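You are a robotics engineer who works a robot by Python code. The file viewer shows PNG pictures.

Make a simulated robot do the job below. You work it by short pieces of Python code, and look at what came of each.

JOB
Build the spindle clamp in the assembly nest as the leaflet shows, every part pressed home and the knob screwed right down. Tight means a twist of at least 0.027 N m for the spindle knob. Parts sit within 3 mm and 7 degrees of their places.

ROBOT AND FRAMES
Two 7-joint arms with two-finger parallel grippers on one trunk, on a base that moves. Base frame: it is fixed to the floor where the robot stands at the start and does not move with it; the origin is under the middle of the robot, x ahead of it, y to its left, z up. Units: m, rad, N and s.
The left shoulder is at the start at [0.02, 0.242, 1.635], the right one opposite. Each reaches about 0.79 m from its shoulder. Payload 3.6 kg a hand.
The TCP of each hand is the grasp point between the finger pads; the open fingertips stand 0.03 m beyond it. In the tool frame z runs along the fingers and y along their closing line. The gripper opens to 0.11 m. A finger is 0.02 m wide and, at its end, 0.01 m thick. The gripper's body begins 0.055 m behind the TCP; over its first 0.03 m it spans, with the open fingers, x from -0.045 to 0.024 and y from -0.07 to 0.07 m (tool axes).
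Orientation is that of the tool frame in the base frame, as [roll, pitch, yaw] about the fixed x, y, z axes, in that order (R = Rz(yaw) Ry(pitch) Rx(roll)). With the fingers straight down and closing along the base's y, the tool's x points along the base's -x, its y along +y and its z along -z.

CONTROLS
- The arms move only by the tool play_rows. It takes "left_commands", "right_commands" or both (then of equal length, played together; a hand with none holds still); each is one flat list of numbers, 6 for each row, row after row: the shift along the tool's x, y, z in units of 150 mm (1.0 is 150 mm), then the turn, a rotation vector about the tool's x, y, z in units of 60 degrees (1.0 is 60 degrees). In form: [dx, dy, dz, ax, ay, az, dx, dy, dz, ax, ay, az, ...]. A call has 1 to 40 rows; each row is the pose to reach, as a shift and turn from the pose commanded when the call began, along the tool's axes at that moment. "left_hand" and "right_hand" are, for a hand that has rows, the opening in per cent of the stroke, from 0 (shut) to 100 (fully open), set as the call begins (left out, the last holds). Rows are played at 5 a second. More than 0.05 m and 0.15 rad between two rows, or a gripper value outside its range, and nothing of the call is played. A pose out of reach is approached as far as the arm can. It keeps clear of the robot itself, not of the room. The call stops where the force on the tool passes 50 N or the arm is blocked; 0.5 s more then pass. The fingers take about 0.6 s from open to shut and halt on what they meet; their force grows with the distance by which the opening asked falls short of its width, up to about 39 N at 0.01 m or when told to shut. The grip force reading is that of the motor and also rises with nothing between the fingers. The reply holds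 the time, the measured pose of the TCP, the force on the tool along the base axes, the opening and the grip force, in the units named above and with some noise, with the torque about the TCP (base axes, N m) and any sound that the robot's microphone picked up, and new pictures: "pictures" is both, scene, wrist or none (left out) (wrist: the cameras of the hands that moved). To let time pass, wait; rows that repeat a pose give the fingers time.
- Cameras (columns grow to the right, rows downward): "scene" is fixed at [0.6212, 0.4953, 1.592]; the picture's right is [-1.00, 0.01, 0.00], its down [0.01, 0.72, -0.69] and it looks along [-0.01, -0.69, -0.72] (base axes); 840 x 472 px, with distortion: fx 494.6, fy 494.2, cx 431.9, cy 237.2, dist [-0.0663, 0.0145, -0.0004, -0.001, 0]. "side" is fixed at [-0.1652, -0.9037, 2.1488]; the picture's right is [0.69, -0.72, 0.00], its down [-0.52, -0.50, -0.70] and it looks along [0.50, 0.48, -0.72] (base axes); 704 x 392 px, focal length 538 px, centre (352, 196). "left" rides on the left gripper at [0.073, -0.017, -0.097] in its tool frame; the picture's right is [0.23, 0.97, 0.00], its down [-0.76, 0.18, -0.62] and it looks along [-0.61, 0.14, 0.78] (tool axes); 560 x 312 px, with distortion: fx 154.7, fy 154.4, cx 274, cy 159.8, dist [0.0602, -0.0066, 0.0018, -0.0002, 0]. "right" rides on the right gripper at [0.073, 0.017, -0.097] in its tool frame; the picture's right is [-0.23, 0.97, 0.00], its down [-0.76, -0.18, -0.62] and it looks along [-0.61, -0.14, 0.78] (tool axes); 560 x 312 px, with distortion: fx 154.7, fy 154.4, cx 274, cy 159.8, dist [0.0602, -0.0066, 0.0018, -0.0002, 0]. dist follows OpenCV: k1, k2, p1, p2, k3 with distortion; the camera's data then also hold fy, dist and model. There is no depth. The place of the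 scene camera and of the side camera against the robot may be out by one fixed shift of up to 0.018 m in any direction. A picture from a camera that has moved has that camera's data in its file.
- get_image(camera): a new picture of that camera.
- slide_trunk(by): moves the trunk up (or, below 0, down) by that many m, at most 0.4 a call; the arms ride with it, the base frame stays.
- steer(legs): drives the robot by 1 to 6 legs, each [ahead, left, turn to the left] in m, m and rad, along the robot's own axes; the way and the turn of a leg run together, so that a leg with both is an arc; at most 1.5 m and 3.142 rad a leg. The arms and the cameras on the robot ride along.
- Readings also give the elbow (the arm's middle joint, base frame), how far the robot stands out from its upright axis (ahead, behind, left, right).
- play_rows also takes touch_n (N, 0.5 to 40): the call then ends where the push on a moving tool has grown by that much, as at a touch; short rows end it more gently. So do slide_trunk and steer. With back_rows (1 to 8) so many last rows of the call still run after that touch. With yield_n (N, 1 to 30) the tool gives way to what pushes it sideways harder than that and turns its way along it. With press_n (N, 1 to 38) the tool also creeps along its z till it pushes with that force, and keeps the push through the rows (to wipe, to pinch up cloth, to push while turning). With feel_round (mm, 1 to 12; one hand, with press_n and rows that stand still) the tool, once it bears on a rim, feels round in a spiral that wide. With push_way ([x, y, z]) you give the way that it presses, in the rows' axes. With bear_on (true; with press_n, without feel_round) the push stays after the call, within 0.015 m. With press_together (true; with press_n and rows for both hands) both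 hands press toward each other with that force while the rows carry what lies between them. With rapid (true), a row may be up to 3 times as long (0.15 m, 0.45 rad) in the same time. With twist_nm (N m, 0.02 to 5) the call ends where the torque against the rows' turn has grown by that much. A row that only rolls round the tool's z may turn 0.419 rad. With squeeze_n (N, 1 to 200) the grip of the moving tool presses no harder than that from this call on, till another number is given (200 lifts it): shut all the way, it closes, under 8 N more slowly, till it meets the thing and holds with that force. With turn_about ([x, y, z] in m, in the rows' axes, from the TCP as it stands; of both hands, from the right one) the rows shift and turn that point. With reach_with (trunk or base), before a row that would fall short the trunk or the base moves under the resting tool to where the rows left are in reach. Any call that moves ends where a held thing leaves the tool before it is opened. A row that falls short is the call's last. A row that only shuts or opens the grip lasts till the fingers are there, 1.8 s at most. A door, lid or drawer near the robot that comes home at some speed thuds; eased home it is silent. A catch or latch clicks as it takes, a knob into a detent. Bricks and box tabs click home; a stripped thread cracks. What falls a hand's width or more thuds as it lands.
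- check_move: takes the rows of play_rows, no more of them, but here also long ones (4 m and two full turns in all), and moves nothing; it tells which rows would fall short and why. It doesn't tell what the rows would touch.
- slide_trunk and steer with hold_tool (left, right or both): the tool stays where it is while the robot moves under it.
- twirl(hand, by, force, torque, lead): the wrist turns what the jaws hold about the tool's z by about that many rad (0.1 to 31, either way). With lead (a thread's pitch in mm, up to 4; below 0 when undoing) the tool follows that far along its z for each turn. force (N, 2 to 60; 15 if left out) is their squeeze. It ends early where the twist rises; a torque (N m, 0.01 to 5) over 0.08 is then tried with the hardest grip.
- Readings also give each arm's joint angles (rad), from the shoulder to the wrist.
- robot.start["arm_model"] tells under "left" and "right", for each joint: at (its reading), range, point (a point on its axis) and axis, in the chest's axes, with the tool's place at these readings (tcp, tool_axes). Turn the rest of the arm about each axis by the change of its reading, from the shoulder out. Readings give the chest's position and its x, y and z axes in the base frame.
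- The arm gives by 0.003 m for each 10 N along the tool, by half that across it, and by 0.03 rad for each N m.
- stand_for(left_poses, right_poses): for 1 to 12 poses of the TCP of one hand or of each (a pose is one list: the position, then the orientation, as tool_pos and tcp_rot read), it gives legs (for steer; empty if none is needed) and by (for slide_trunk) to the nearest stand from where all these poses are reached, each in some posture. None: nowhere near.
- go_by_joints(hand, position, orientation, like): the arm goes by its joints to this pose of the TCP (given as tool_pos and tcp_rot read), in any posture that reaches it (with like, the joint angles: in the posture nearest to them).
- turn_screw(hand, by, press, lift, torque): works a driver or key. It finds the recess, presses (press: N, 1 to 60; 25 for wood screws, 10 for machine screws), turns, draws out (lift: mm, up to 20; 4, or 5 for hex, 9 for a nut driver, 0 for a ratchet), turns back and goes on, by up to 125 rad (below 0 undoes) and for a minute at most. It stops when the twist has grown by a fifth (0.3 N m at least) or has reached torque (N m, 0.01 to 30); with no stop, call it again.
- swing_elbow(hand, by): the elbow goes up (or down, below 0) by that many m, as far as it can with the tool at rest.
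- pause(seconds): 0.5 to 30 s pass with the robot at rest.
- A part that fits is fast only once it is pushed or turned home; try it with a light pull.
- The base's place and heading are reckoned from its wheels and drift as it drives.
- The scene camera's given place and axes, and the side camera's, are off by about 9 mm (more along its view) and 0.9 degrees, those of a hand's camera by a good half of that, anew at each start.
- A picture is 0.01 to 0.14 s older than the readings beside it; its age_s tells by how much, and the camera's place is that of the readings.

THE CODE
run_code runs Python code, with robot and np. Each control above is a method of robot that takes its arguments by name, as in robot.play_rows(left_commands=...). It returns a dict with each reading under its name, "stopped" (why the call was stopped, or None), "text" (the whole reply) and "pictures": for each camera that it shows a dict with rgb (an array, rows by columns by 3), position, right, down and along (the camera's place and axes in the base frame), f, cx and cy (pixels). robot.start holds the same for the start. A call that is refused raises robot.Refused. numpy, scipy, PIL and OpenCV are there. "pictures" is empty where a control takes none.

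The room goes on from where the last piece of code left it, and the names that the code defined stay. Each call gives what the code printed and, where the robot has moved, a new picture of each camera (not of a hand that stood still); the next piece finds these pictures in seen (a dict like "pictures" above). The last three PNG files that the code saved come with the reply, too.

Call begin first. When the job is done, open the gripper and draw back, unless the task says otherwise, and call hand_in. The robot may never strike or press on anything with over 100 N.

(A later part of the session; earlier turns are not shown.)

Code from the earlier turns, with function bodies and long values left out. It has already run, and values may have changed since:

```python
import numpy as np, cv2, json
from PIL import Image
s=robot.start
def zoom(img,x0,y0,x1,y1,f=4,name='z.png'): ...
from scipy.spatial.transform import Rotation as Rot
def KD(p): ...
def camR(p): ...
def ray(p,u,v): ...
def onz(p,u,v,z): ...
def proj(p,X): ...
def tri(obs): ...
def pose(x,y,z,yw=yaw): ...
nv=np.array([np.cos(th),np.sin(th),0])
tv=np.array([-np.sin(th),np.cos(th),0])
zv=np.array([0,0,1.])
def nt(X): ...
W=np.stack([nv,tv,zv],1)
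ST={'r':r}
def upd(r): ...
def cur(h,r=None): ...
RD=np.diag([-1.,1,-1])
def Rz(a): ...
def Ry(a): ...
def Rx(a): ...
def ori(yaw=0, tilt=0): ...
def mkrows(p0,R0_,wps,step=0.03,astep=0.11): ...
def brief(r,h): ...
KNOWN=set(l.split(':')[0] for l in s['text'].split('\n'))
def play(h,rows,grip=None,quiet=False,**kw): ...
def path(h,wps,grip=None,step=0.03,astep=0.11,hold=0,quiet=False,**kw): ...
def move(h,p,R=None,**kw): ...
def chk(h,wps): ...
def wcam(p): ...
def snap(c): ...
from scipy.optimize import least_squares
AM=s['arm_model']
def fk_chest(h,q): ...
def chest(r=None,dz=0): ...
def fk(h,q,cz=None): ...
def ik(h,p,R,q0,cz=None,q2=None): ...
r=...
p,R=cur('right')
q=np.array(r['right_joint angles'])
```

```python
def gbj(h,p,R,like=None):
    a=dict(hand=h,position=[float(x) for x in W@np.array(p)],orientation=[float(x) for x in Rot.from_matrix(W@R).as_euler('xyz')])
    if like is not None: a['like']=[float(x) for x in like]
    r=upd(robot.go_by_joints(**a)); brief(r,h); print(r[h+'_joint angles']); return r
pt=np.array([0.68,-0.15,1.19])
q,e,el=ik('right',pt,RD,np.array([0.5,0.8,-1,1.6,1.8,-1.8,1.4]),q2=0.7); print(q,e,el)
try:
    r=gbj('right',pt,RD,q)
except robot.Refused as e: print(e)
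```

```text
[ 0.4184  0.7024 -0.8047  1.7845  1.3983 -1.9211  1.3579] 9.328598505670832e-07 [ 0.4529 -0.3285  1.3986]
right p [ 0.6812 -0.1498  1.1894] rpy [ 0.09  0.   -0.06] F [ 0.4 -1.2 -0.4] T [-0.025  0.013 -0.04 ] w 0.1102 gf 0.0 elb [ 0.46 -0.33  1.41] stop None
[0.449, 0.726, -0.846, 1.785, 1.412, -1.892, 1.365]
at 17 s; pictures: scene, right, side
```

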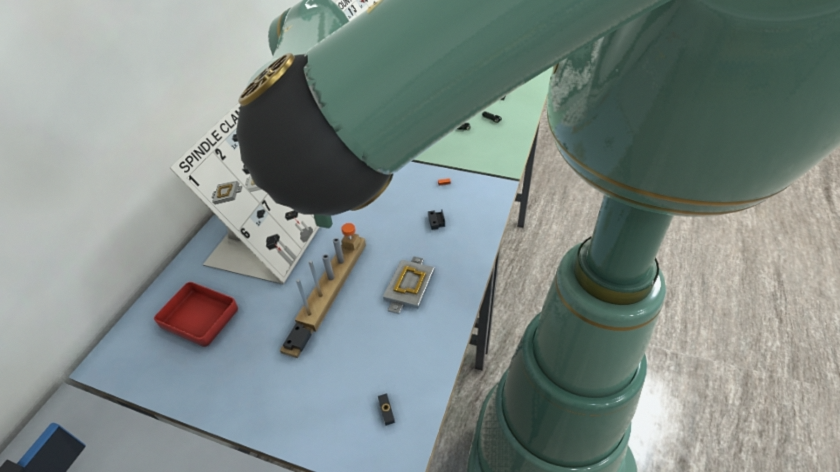

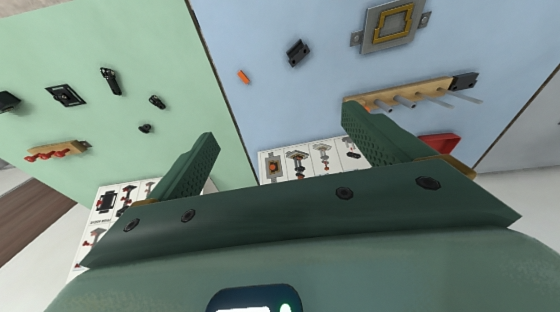

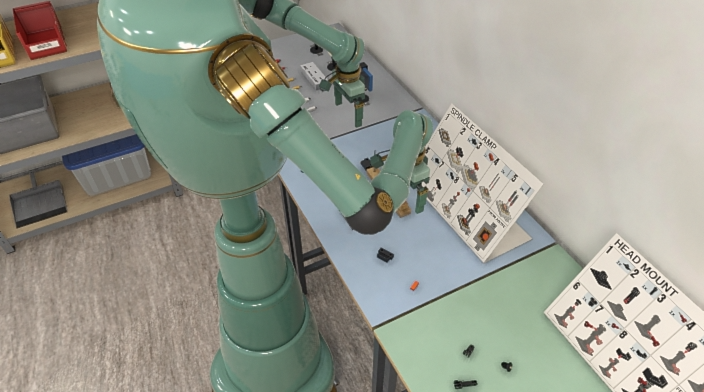

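```python
def both(r):
    for h in ['left','right']: brief(r,h); print('   ',r[h+'_joint angles'])
    print(chest()[0])
r=upd(robot.slide_trunk(by=-0.09)); both(r)
r=upd(robot.slide_trunk(by=-0.12,hold_tool='both')); both(r)
```

```text
left p [0.7109 0.2064 1.1104] rpy [-0.03 -0.06 -0.24] F [ 0.4 -0.9  0.2] T [-0.032  0.001 -0.02 ] w 0.1101 gf 0.2 elb [0.57 0.45 1.36] stop None
    [0.949, 0.464, -1.47, 1.597, 1.518, -1.686, 1.663]
right p [ 0.6801 -0.1505  1.1012] rpy [ 0.09  0.   -0.12] F [ 0.7  0.5 -0.5] T [-0.006  0.019  0.   ] w 0.1102 gf 0.1 elb [ 0.48 -0.35  1.34] stop None
    [0.578, 0.794, -1.035, 1.791, 1.436, -1.763, 1.389]
[0.3141 0.0994 1.5297]
left p [0.711  0.2066 1.1104] rpy [-0.03 -0.06 -0.24] F [ 0.1 -0.6  0.3] T [-0.009  0.029  0.01 ] w 0.1101 gf 0.0 elb [0.6  0.48 1.31] stop None
    [1.211, 0.541, -1.456, 1.855, 1.857, -1.923, 1.915]
right p [ 0.6811 -0.15    1.1008] rpy [ 0.09  0.   -0.06] F [-0.1 -0.1 -0.5] T [-0.057  0.014  0.01 ] w 0.1102 gf 0.1 elb [ 0.5  -0.38  1.27] stop None
    [0.829, 0.925, -1.04, 2.058, 1.826, -2.049, 1.679]
[0.32   0.1002 1.4082]
at 21 s; pictures: scene, right, left, side
```

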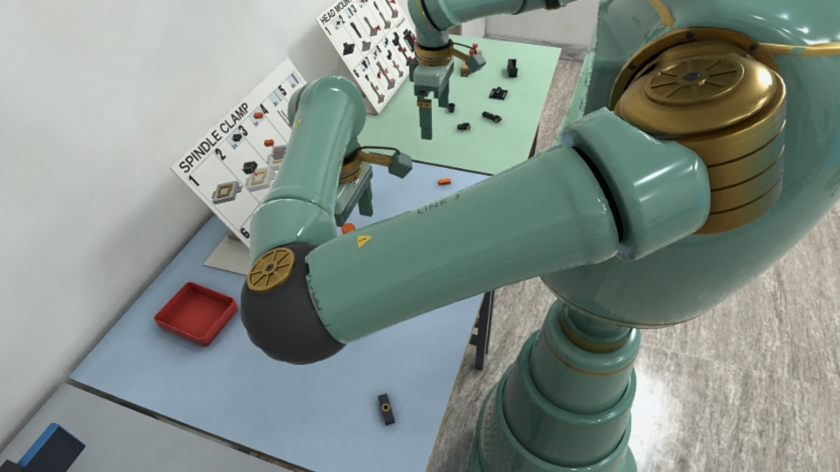

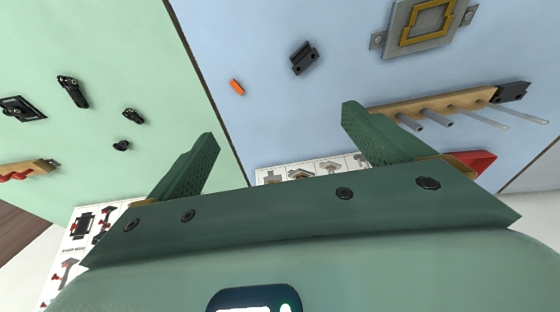

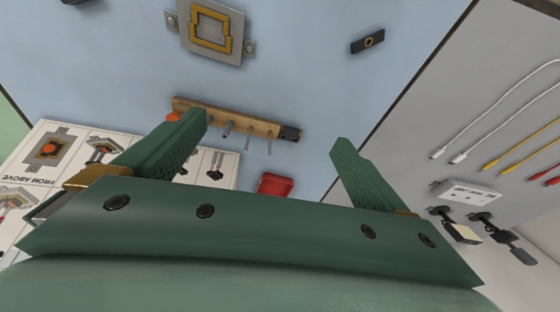

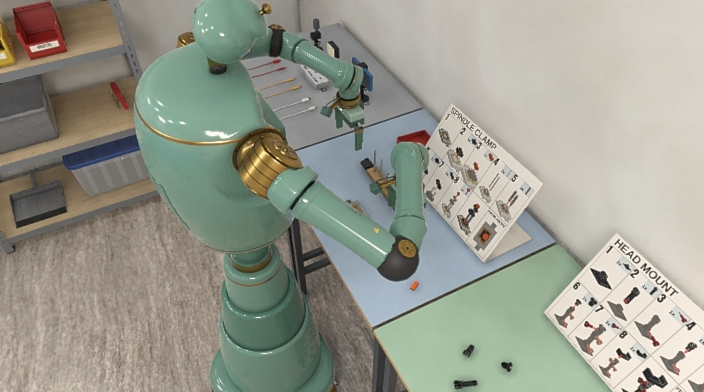

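```python
CAMOFF={'left':np.array([0.073,-0.017,-0.097]),'right':np.array([0.073,0.017,-0.097])}
def rect(p,O,ex,ey,w,hh,res):
    # plane picture: origin O top-left, ex right, ey down
    xs=np.arange(int(w/res))*res; ys=np.arange(int(hh/res))*res
    X=np.array(O)[None,None]+xs[None,:,None]*np.array(ex)+ys[:,None,None]*np.array(ey)
    return sample(p,X)
def projf(p,X):
    Xc=(X-p['position'])@camR(p); z=np.maximum(Xc[...,2],1e-6)
    x=Xc[...,0]/z;y=Xc[...,1]/z;K,D=KD(p);r2=x*x+y*y
    bad=(r2>5)|(Xc[...,2]<=1e-6)
    k=1+D[0]*r2+D[1]*r2**2+D[4]*r2**3
    xd=x*k+2*D[2]*x*y+D[3]*(r2+2*x*x); yd=y*k+D[2]*(r2+2*y*y)+2*D[3]*x*y
    u=K[0,0]*xd+K[0,2];v=K[1,1]*yd+K[1,2]
    u=np.where(bad,-100,u);v=np.where(bad,-100,v)
    return u,v
def sample(p,X):
    u,v=projf(p,X)
    return cv2.remap(p['rgb'],u.astype(np.float32),v.astype(np.float32),cv2.INTER_CUBIC)
def save(a,n): Image.fromarray(np.clip(a,0,255).astype(np.uint8)).save(n)
lup=np.array([0.51,0,0.86]); lnor=np.array([-0.86,0,0.51]); lO=np.array([0.909,0.18,0.85])
def leaf(p,res=0.0003): return rect(p,lO+lup*0.31,[0,-1,0],-lup,0.45,0.33,res)
def campose(h,c,R): return np.array(c)-R@CAMOFF[h]
LOG=[]
def look(h):
    r=upd(robot.pause(seconds=0.5)); p=snap(h); p['tool']=cur(h,r); p['hand']=h; LOG.append(p); return p
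r=move('left',[0.70,0.33,1.11],RD)
R=ori(0,45); pt=campose('right',[0.81,-0.10,1.085],R); print(pt)
r=path('right',[(np.array([0.78,-0.12,1.12]),ori(0,30)),(pt,R)],grip=0)
p=look('right'); save(leaf(p),'a.png')
```

```text
left p [0.6978 0.3324 1.1081] rpy [-0.15 -0.06 -0.24] F [-0.7 -0.2  0.3] T [ 0.014 -0.048  0.02 ] w 0.1101 gf 0.0 elb [0.53 0.57 1.32] stop None
    ["left joints allow a turn about the tool's z of: [4.712, -1.396]"]
[ 0.9302 -0.117   1.068 ]
right p [ 0.9294 -0.1162  1.0686] rpy [ -0.21 -44.81   0.39] F [ 0.5  0.4 -1.3] T [ 0.01   0.003 -0.01 ] w 0.0 gf 29.3 elb [ 0.55 -0.28  1.22] stop None
    ["right joints allow a turn about the tool's z of: [2.793, -5.236]"]
at 26 s; pictures: scene, right, left, side, a.png
```

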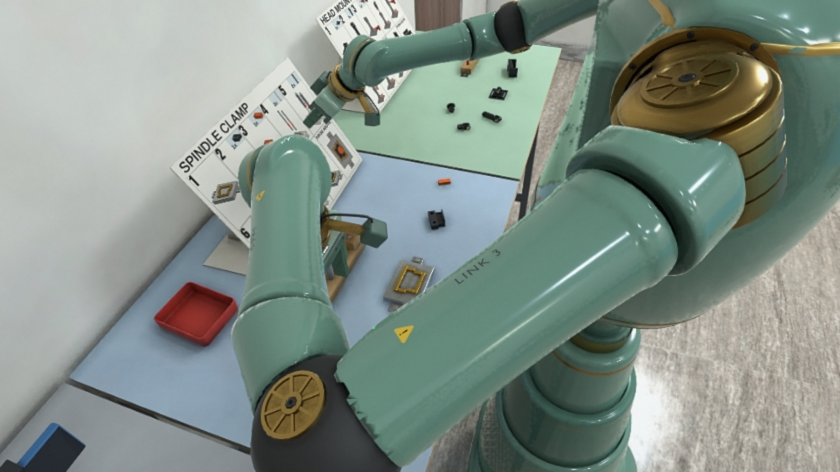

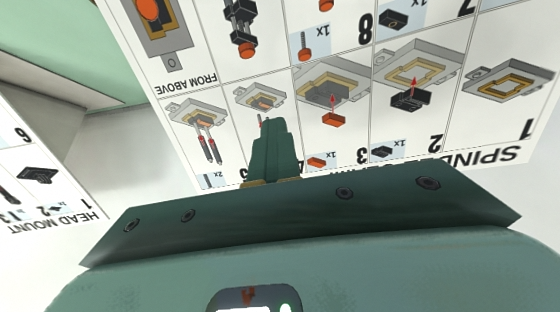

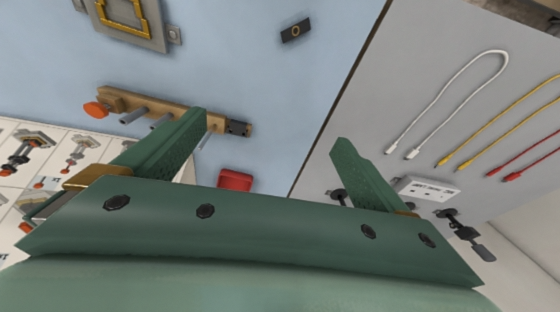

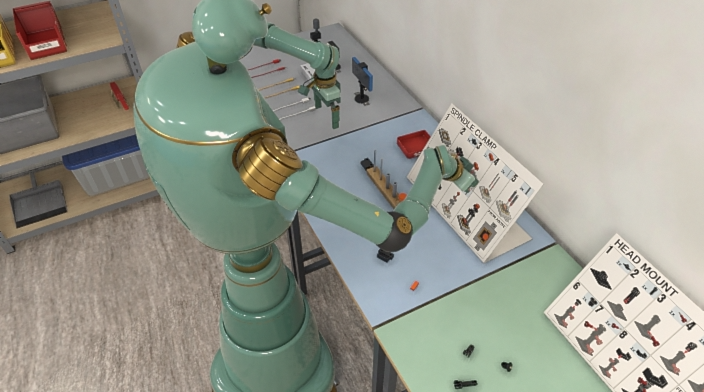

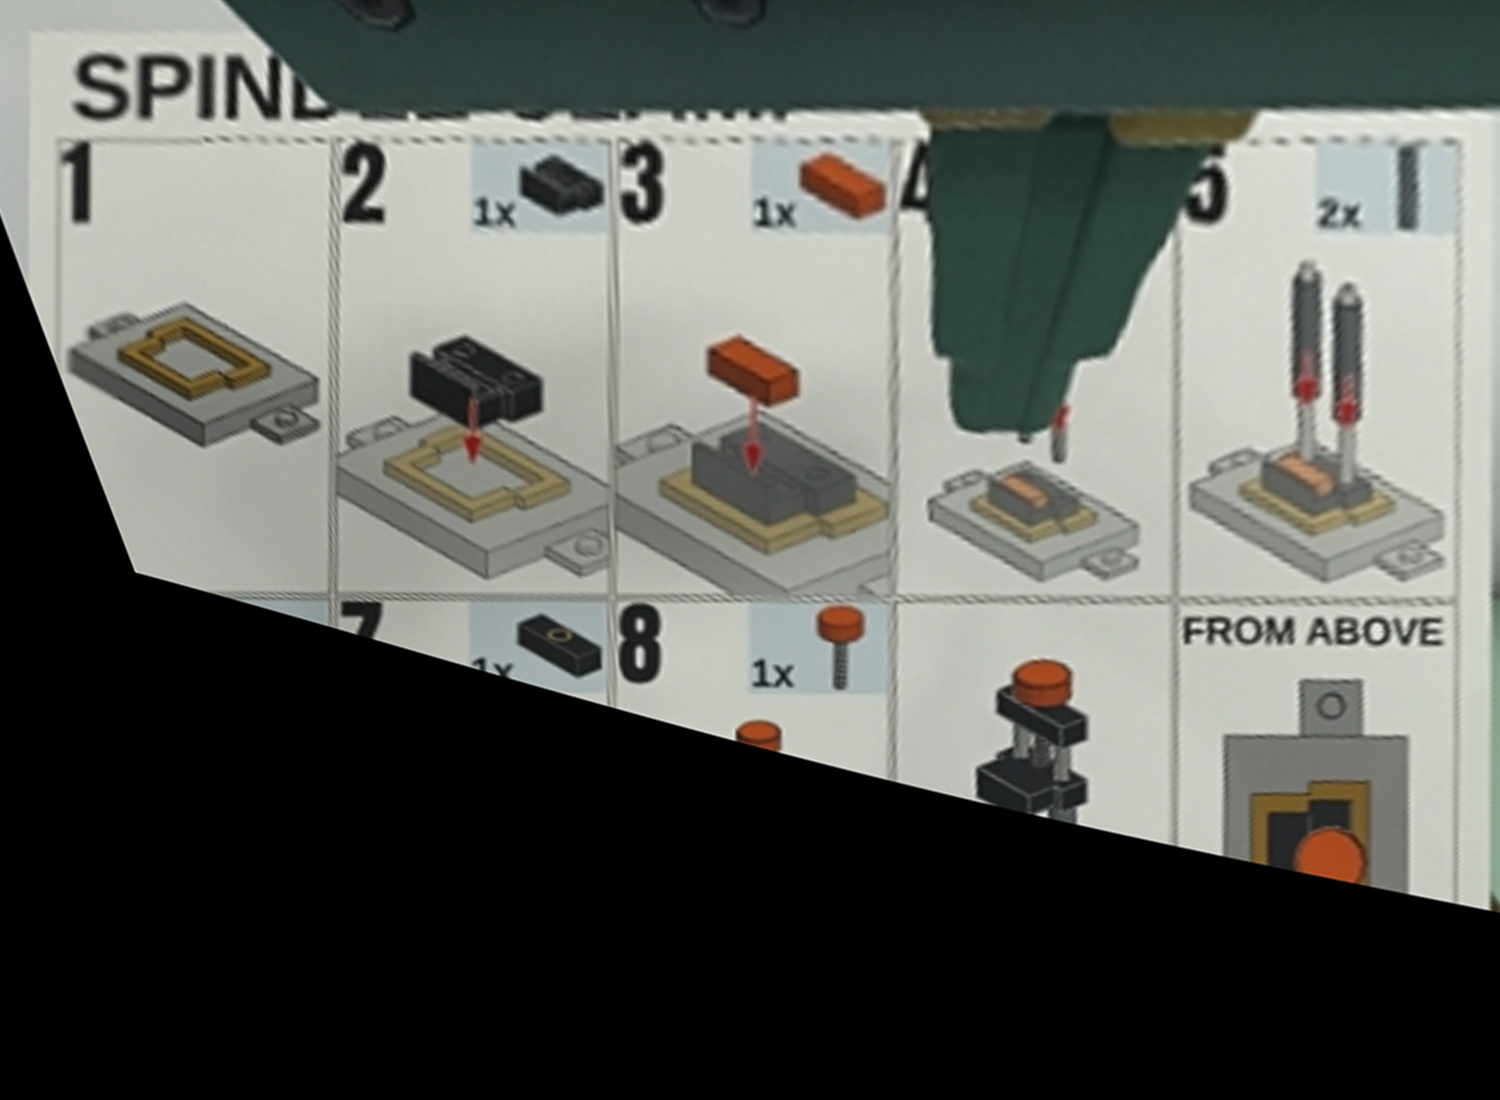

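```python
R=ori(0,22); pt=campose('right',[0.795,-0.10,1.06],R); print(pt)
r=path('right',[(pt,R)],grip=3)
p=look('right'); save(leaf(p),'a.png')
R=ori(0,22); pt=campose('right',[0.795,-0.03,1.06],R); print(pt)
r=path('right',[(pt,R)])
p=look('right'); save(leaf(p),'b.png')
```

```text
[ 0.899  -0.117   0.9974]
right p [ 0.8962 -0.1179  0.9937] rpy [  0.03 -22.     0.11] F [ 1.1 -0.2  0.2] T [ 0.006 -0.019  0.01 ] w 0.0043 gf 0.2 elb [ 0.57 -0.24  1.22] stop None
    ["right joints allow a turn about the tool's z of: [2.793, -4.014]"]
[ 0.899  -0.047   0.9974]
right p [ 0.9007 -0.0485  1.001 ] rpy [ -0.15 -22.     0.22] F [-0.8  0.6 -0.5] T [0.008 0.044 0.02 ] w 0.0043 gf 0.1 elb [ 0.59 -0.2   1.23] stop None
    ["right joints allow a turn about the tool's z of: [2.443, -4.189]"]
at 29 s; pictures: scene, right, side, a.png, b.png
```

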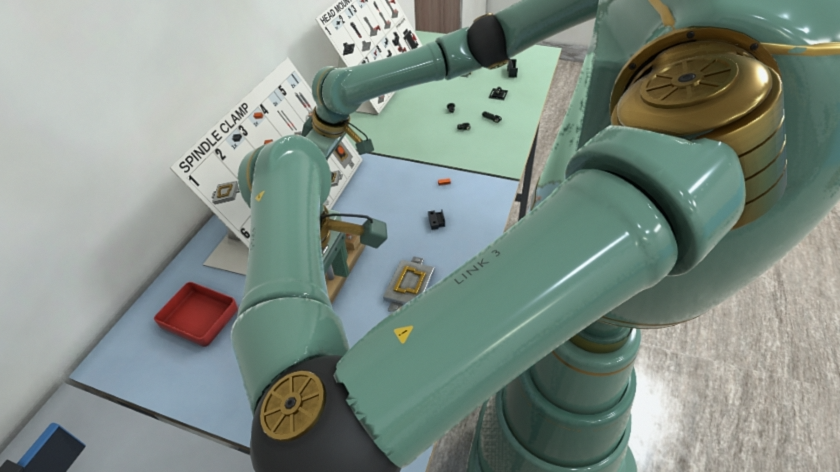

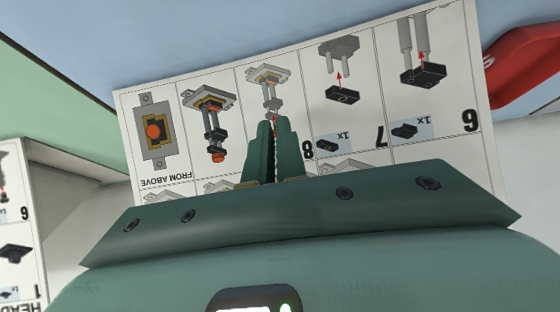

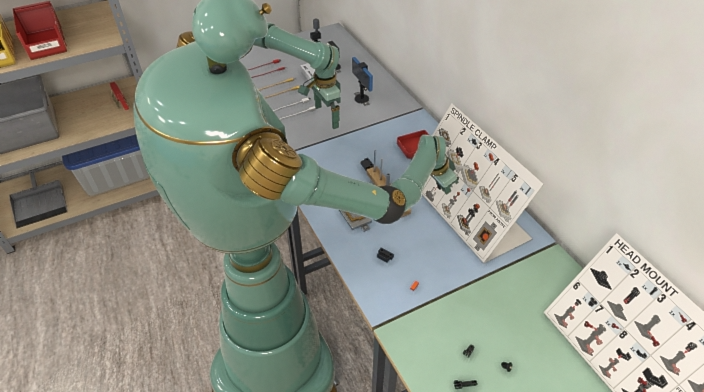

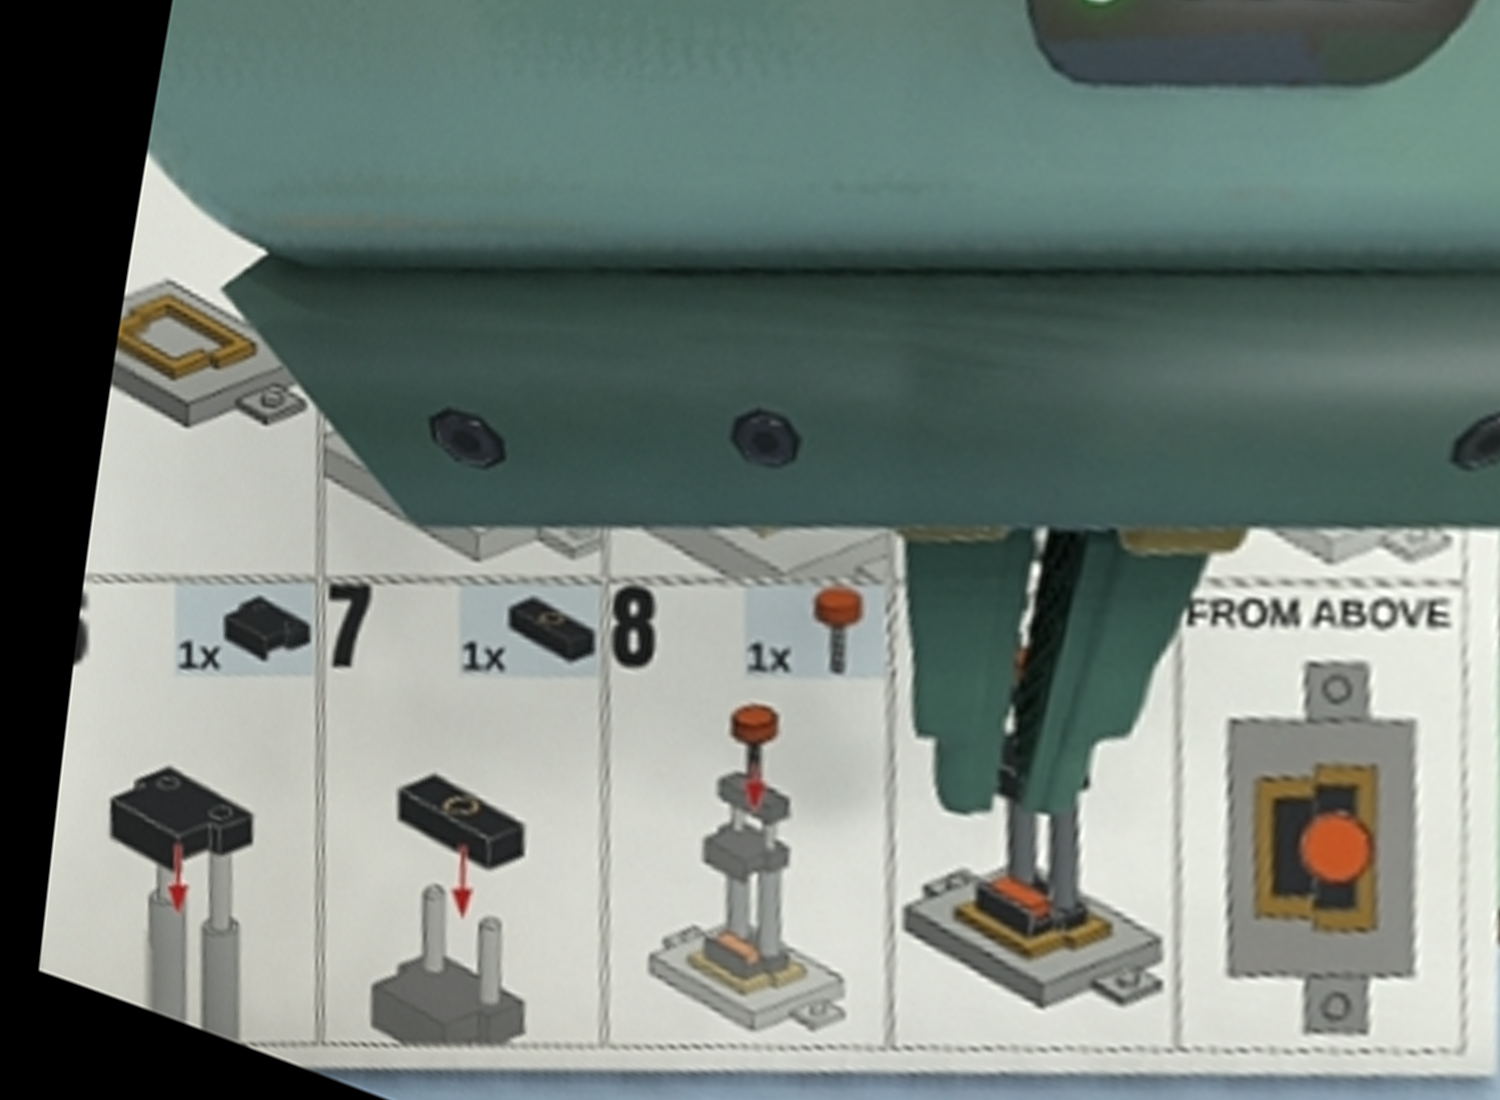

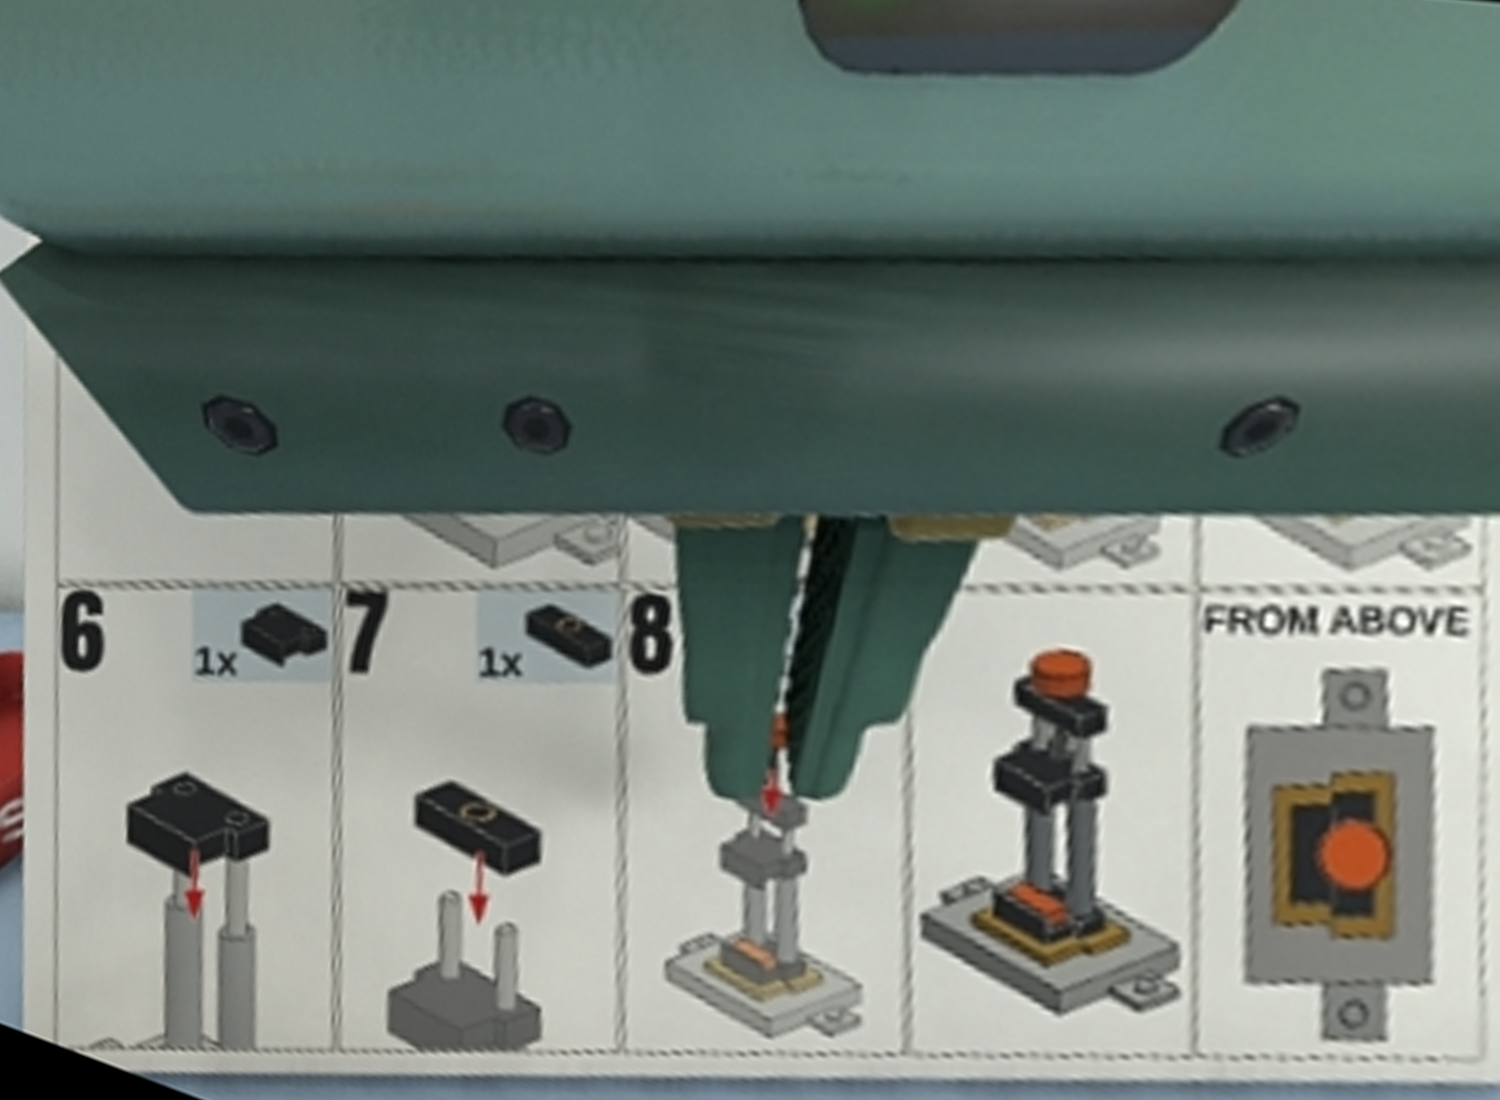

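```python
for p in LOG: 
    tp,tR=p['tool']; print(tp, tR.T@(p['position']-tp), (tR.T@camR(p)).round(4).tolist())
r=path('right',[(np.array([0.80,-0.06,1.08]),ori(0,10)),(np.array([0.74,-0.08,1.03]),RD)],grip=100)
for i in range(4):
    r=upd(robot.pause(seconds=0.5)); print(cur('right')[0],chest()[0], r['right_tcp_rot'])
```

```text
[ 0.9295 -0.1163  1.0683] [ 0.0735  0.0166 -0.0957] [[-0.2264, -0.7631, -0.6054], [0.974, -0.1775, -0.1406], [-0.0002, -0.6215, 0.7834]]
[ 0.8965 -0.1177  0.9939] [ 0.0723  0.0176 -0.0984] [[-0.2268, -0.7617, -0.607], [0.9739, -0.1772, -0.1416], [0.0003, -0.6233, 0.782]]
[ 0.9011 -0.0474  0.9997] [ 0.0749  0.0162 -0.0966] [[-0.2293, -0.7604, -0.6077], [0.9733, -0.1799, -0.1423], [-0.0011, -0.6241, 0.7813]]
right p [ 0.742  -0.0783  1.0303] rpy [-0.15 -0.11 -0.41] F [ 0.  -0.1 -0.5] T [0.041 0.002 0.   ] w 0.1098 gf 0.1 elb [ 0.54 -0.29  1.22] stop None
    ["right joints allow a turn about the tool's z of: [1.396, -4.538]"]
[ 0.7411 -0.0782  1.0298] [0.3218 0.0996 1.4104] [-3.139, 0.002, 2.843]
[ 0.7413 -0.0781  1.0299] [0.3218 0.0997 1.4104] [-3.139, 0.002, 2.843]
[ 0.7413 -0.0781  1.0299] [0.3218 0.0997 1.4104] [-3.139, 0.002, 2.843]
[ 0.7413 -0.0781  1.0299] [0.3218 0.0997 1.4104] [-3.139, 0.002, 2.843]
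at 33 s; pictures: scene, right, side
```

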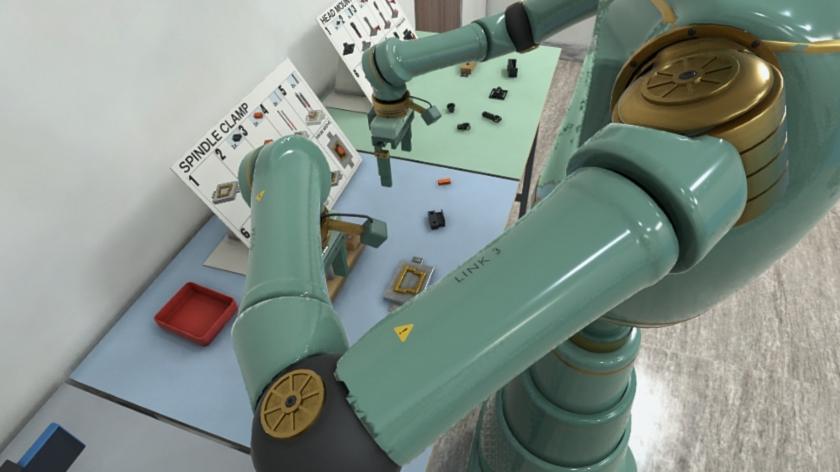

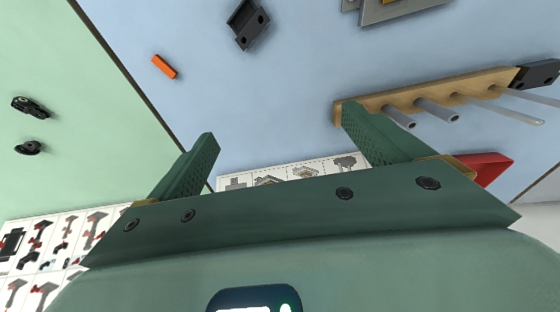

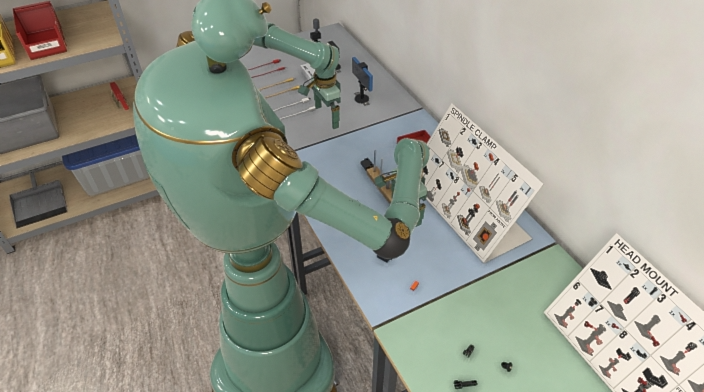

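```python
CMD={}
def path(h,wps,grip=None,step=0.03,astep=0.11,hold=0,quiet=False,**kw):
    p0,R0_=CMD[h]; rows=mkrows(p0,R0_,wps,step,astep); rows+= [rows[-1]]*hold
    r=play(h,rows,grip,True,**kw)
    special=any(k in kw for k in ('press_n','yield_n')) or r['stopped'] or 'out of reach' in r['text']
    CMD[h]=cur(h) if special else (np.array(wps[-1][0],float),wps[-1][1])
    if not quiet:
        brief(r,h)
        if not special: print('   err mm',np.round((cur(h)[0]-CMD[h][0])*1000,1))
    return r
def move(h,p,R=None,**kw):
    if R is None: R=CMD[h][1]
    return path(h,[(np.array(p,float),R)],**kw)
def look(h,wait=True):
    r=upd(robot.pause(seconds=0.5)) if wait else ST['r']
    p=snap(h); p['tool']=cur(h,r); p['hand']=h; p['cmd']=CMD.get(h); p['q']=r[h+'_joint angles']; p['chest']=chest(); p['fk']=fk(h,p['q'])[:2]; LOG.append(p); return p
r=gbj('right',[0.70,-0.08,0.96],RD,ST['r']['right_joint angles']); CMD['right']=(np.array([0.70,-0.08,0.96]),RD)
E=[]
P=np.array([0.70,-0.08,0.96])
for d in [(0,0,0),(0.01,0,0),(-0.01,0,0),(0,0.01,0),(0,-0.01,0),(0,0,0.01),(0,0,-0.01),(0.03,0.03,0.03),(-0.03,0,0.03),(0,0,0.03),(0,0,0.03)]:
    move('right',P+d,quiet=True); move('right',P,quiet=True); p=look('right'); E.append(p)
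    g=cv2.cvtColor(p['rgb'],cv2.COLOR_RGB2GRAY).astype(np.float32)
    g0=cv2.cvtColor(E[0]['rgb'],cv2.COLOR_RGB2GRAY).astype(np.float32)
    sh=[]
    for (x0,y0,x1,y1) in [(225,20,300,110),(400,0,550,80)]:
        M=np.eye(2,3,dtype=np.float32); _,M=cv2.findTransformECC(g0[y0:y1,x0:x1],g[y0:y1,x0:x1],M,cv2.MOTION_TRANSLATION,(3,100,1e-6),None,3); sh+=list(M[:,2])
    print(d,'tool',np.round((p['tool'][0]-P)*1e3,1),'cam',np.round((p['position']-P-RD@CAMOFF['right'])*1e3,1),'fk',np.round((p['fk'][0]-P)*1e3,1),'img',np.round(sh,2))
```

```text
right p [ 0.7    -0.0796  0.96  ] rpy [-0.15  0.11  0.05] F [-0.4  0.4  0. ] T [ 0.025 -0.013 -0.01 ] w 0.1098 gf 0.1 elb [ 0.51 -0.29  1.19] stop None
[0.623, 0.576, -1.084, 1.656, 1.363, -1.815, 1.47]
(0, 0, 0) tool [0.1 0.1 0.4] cam [-0.4  0.7  1. ] fk [ 1.7 -0.4  0.6] img [-0. -0. -0.  0.]
(0.01, 0, 0) tool [-0.3 -0.5 -0.2] cam [-0.5  0.6 -0.5] fk [-0.4 -1.1 -1. ] img [0.71 0.87 0.81 1.  ]
(-0.01, 0, 0) tool [ 0.3 -0.9  0.2] cam [1.  0.5 0.8] fk [ 0.9 -0.9  0.1] img [ 0.45 -0.47  0.88 -0.57]
(0, 0.01, 0) tool [ 0.6 -1.9 -1.4] cam [ 0.3 -1.3 -1.7] fk [-1.2 -1.2  0. ] img [ 1.   -0.35  3.27 -0.77]
(0, -0.01, 0) tool [ 0.3  0.7 -0.4] cam [1.5 1.4 0.2] fk [-0.4  0.4  1.5] img [-0.47 -0.55  0.04 -0.58]
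(0, 0, 0.01) tool [-0.6 -0.3 -0.8] cam [-1.4  0.7  0.1] fk [-1.4  0.7  1. ] img [-0.34  0.53 -0.28  0.71]
(0, 0, -0.01) tool [-0.2 -0.1 -1.4] cam [-1.3 -0.2 -1.1] fk [-1.7 -0.6 -0. ] img [0.18 0.73 1.57 0.65]
(0.03, 0.03, 0.03) tool [ 1.3 -0.4 -0.2] cam [ 2.2 -0.7  0.1] fk [ 1.5 -1.   0. ] img [ 0.14 -2.08  1.75 -2.54]
(-0.03, 0, 0.03) tool [ 0.6 -0.2 -1.5] cam [-0.1  0.5 -0.3] fk [-0.1  0.4 -0.9] img [ 0.19  0.1   1.94 -0.06]
(0, 0, 0.03) tool [ 0.3 -1.2 -0.5] cam [ 0.2 -1.2 -0.1] fk [-0.1 -0.7  0.6] img [ 0.75 -0.38  1.91 -0.55]
(0, 0, 0.03) tool [-0.9 -0.7 -0.4] cam [-0.8  0.9  0.1] fk [-1.2  0.7  0.9] img [ 0.2   1.36 -0.33  1.66]
at 54 s; pictures: scene, right, side
```

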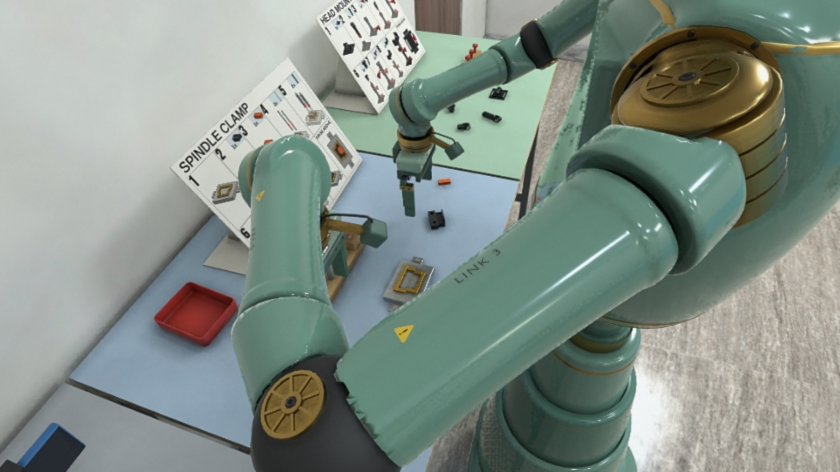

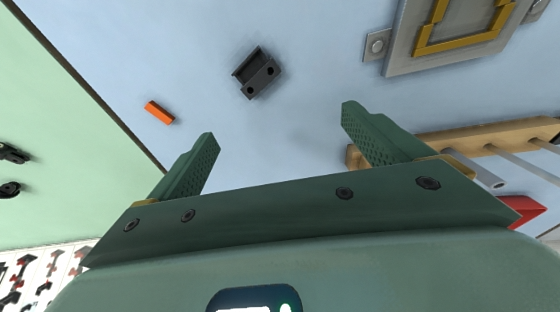

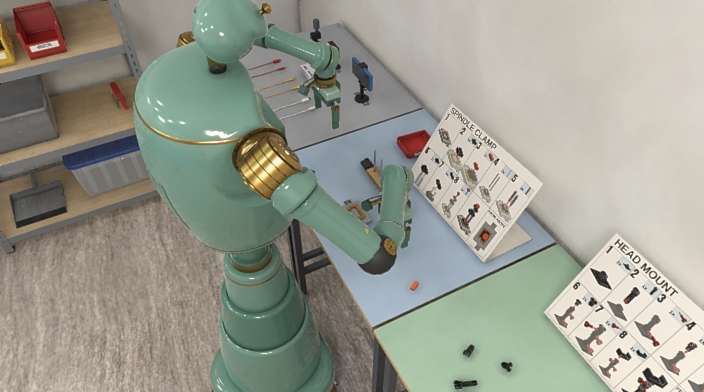

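```python
VR=[E[0]]
def tour(h,lst,out,grip=None):
    for p,y,t in lst:
        r=move(h,p,ori(y,t),quiet=True,grip=grip)
        if r['stopped'] or 'out of reach' in r['text']: brief(r,h)
        if r['stopped']: break
        out.append(look(h))
tour('right',[([0.70,-0.15,0.93],0,0),([0.69,-0.16,0.93],-40,0),([0.68,-0.05,0.94],-40,0),([0.70,0.06,0.95],-30,0),([0.70,0.10,0.94],0,0),([0.66,0.10,0.96],0,-20),([0.74,0.10,1.03],0,-15),([0.72,0.06,1.03],0,25),([0.68,0.13,0.95],45,0),([0.66,0.13,0.94],90,0),([0.66,0.04,0.97],90,-15),([0.66,-0.06,0.93],90,0),([0.64,-0.08,0.94],135,0),([0.62,0.06,0.96],170,0),([0.62,-0.10,0.95],180,0),([0.66,-0.12,1.0],90,10),([0.70,-0.10,1.02],20,0)],VR)
def sheet(V,name,nc=3):
    ims=[cv2.putText(v['rgb'][:230].copy(),str(i),(5,222),0,0.7,(255,255,0),2) for i,v in enumerate(V)]
    while len(ims)%nc: ims.append(ims[0]*0)
    save(np.vstack([np.hstack(ims[i:i+nc]) for i in range(0,len(ims),nc)]),name)
sheet(VR,'a.png'); print(len(VR))
```

```text
18
at 93 s; pictures: scene, right, side, a.png
```

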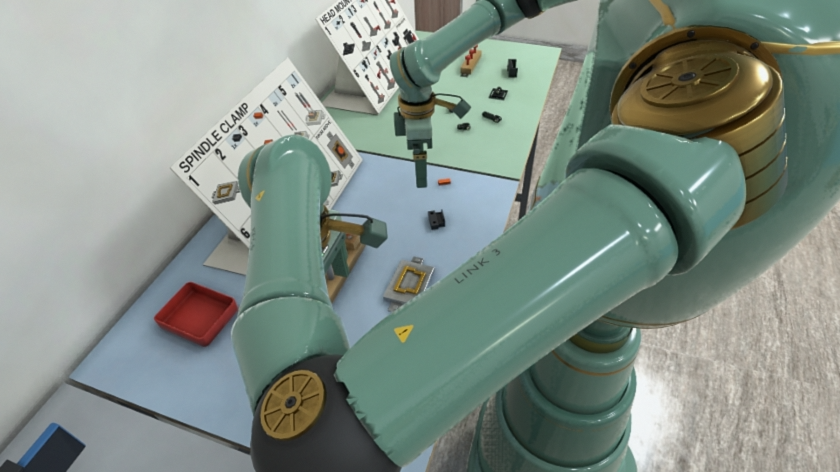

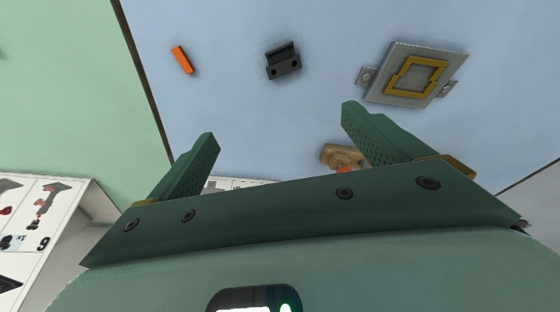

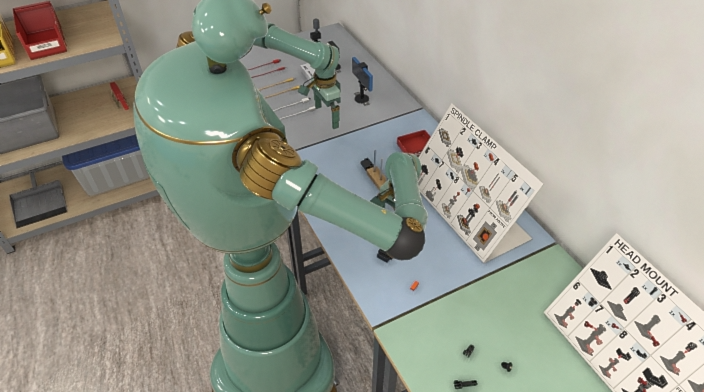

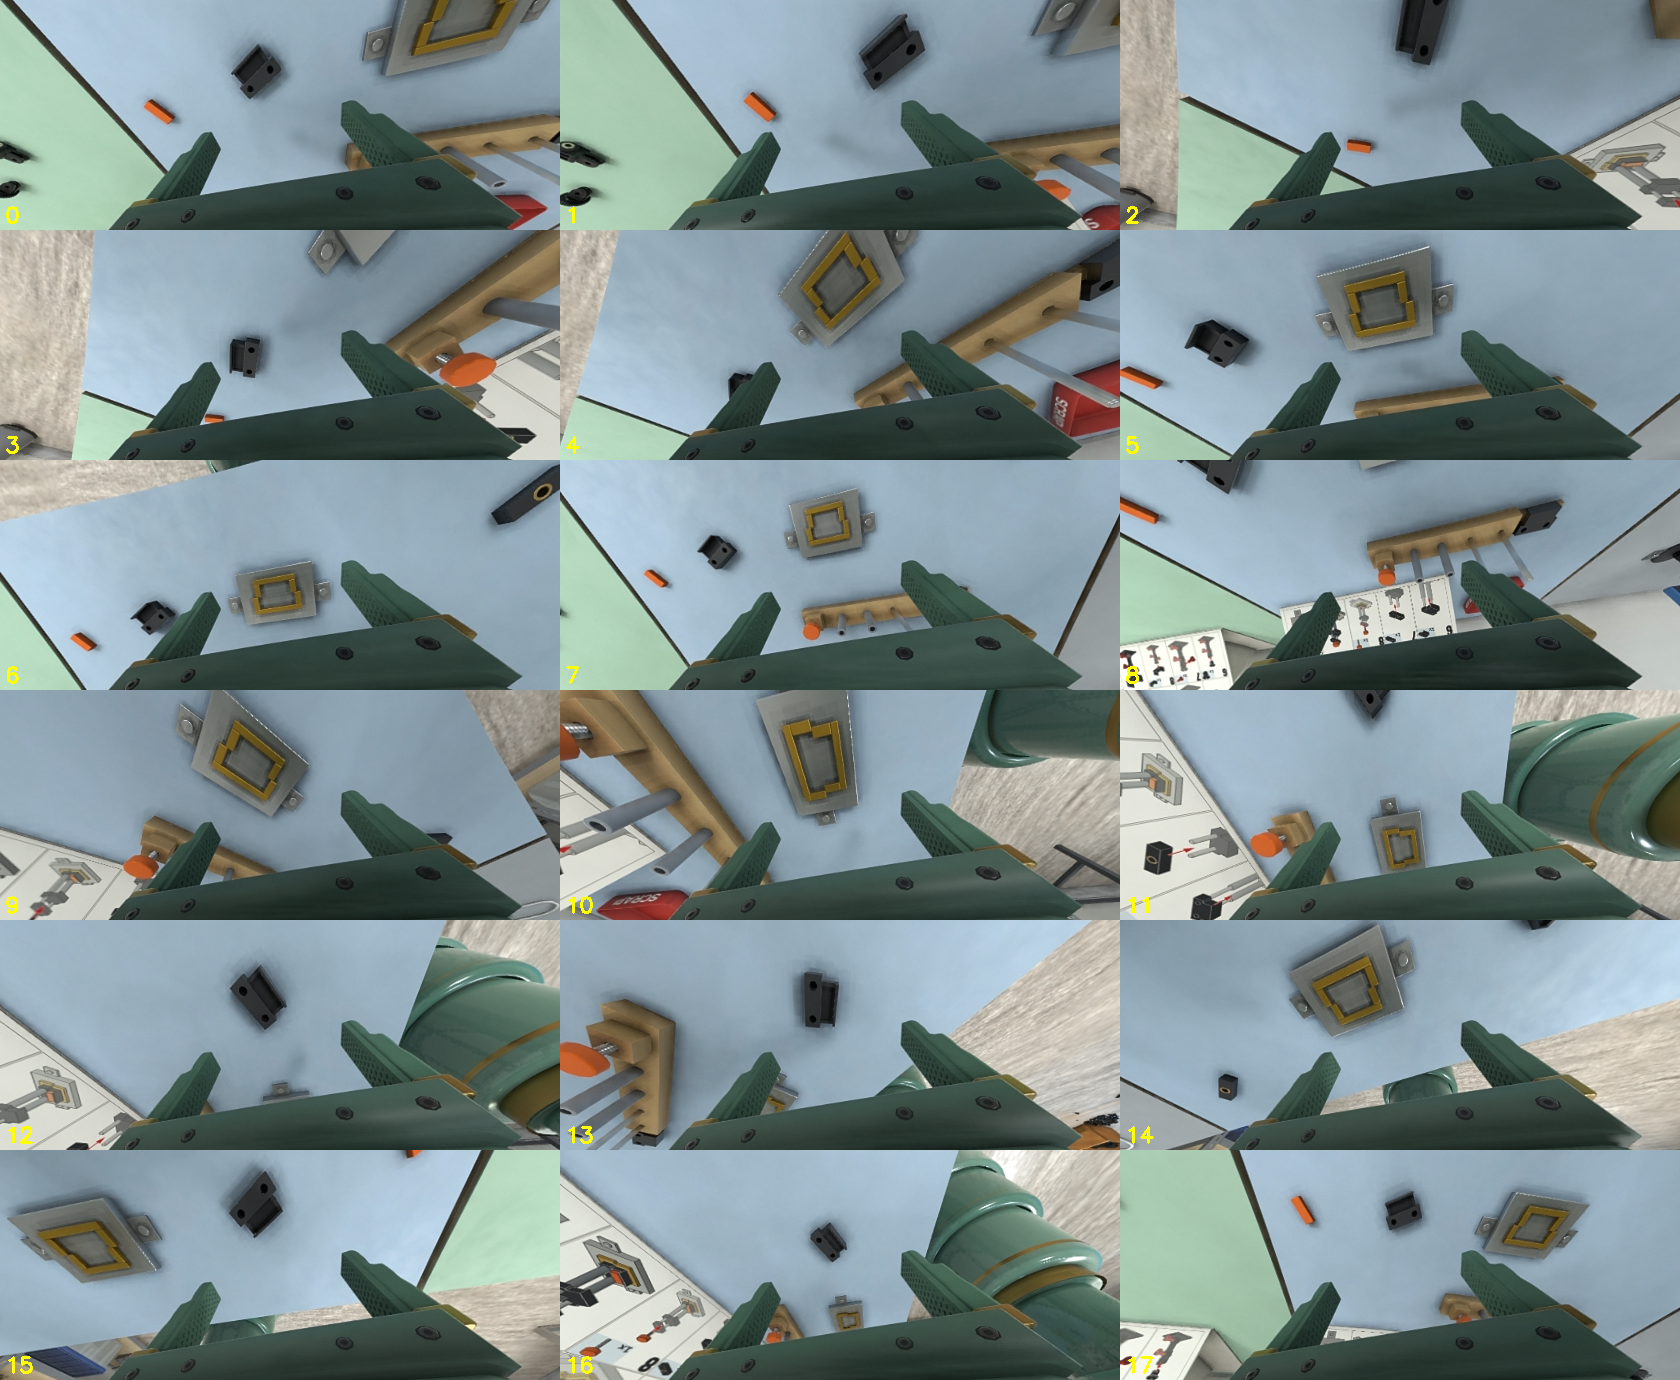

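```python
move('right',[0.66,-0.22,1.06],ori(20,0))
r=gbj('left',[0.70,0.33,1.05],RD,ST['r']['left_joint angles']); CMD['left']=(np.array([0.70,0.33,1.05]),RD)
VL=[]
tour('left',[([0.66,0.34,0.94],0,0),([0.66,0.22,0.94],0,0),([0.70,0.10,0.94],0,0),([0.69,0.15,0.95],35,0),([0.66,0.12,0.96],0,-20),([0.74,0.15,1.03],0,-15),([0.76,0.18,1.03],0,20),([0.68,0.08,0.95],-45,0),([0.66,0.07,0.94],-90,0),([0.66,0.16,0.97],-90,-15),([0.62,0.30,0.93],-90,0),([0.63,0.25,0.94],-135,0),([0.62,0.12,0.96],-170,0),([0.60,0.30,0.96],-180,0),([0.68,0.2,1.03],-120,0),([0.80,0.24,1.03],-90,0),([0.80,0.12,1.03],-80,0),([0.83,0.2,1.03],-30,0),([0.83,0.28,1.02],0,0),([0.70,0.30,1.05],-20,0)],VL,grip=100)
sheet(VL,'a.png'); print(len(VL))
```

```text
right p [ 0.6583 -0.2193  1.0582] rpy [ 0.09 -0.11 20.11] F [-0.3  0.7 -0.6] T [-0.01  -0.003  0.01 ] w 0.1098 gf 0.0 elb [ 0.46 -0.42  1.32] stop None
    ["right joints allow a turn about the tool's z of: [1.92, -4.014]"]
   err mm [-1.7  0.7 -1.8]
left p [0.7006 0.3304 1.0496] rpy [0.03 0.06 0.28] F [-0.4  0.1  0.4] T [ 0.025 -0.013 -0.01 ] w 0.1101 gf 0.1 elb [0.53 0.56 1.29] stop None
[1.023, 0.866, -1.405, 1.899, 1.665, -1.721, 1.569]
20
at 140 s; pictures: scene, right, left, side, a.png
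```

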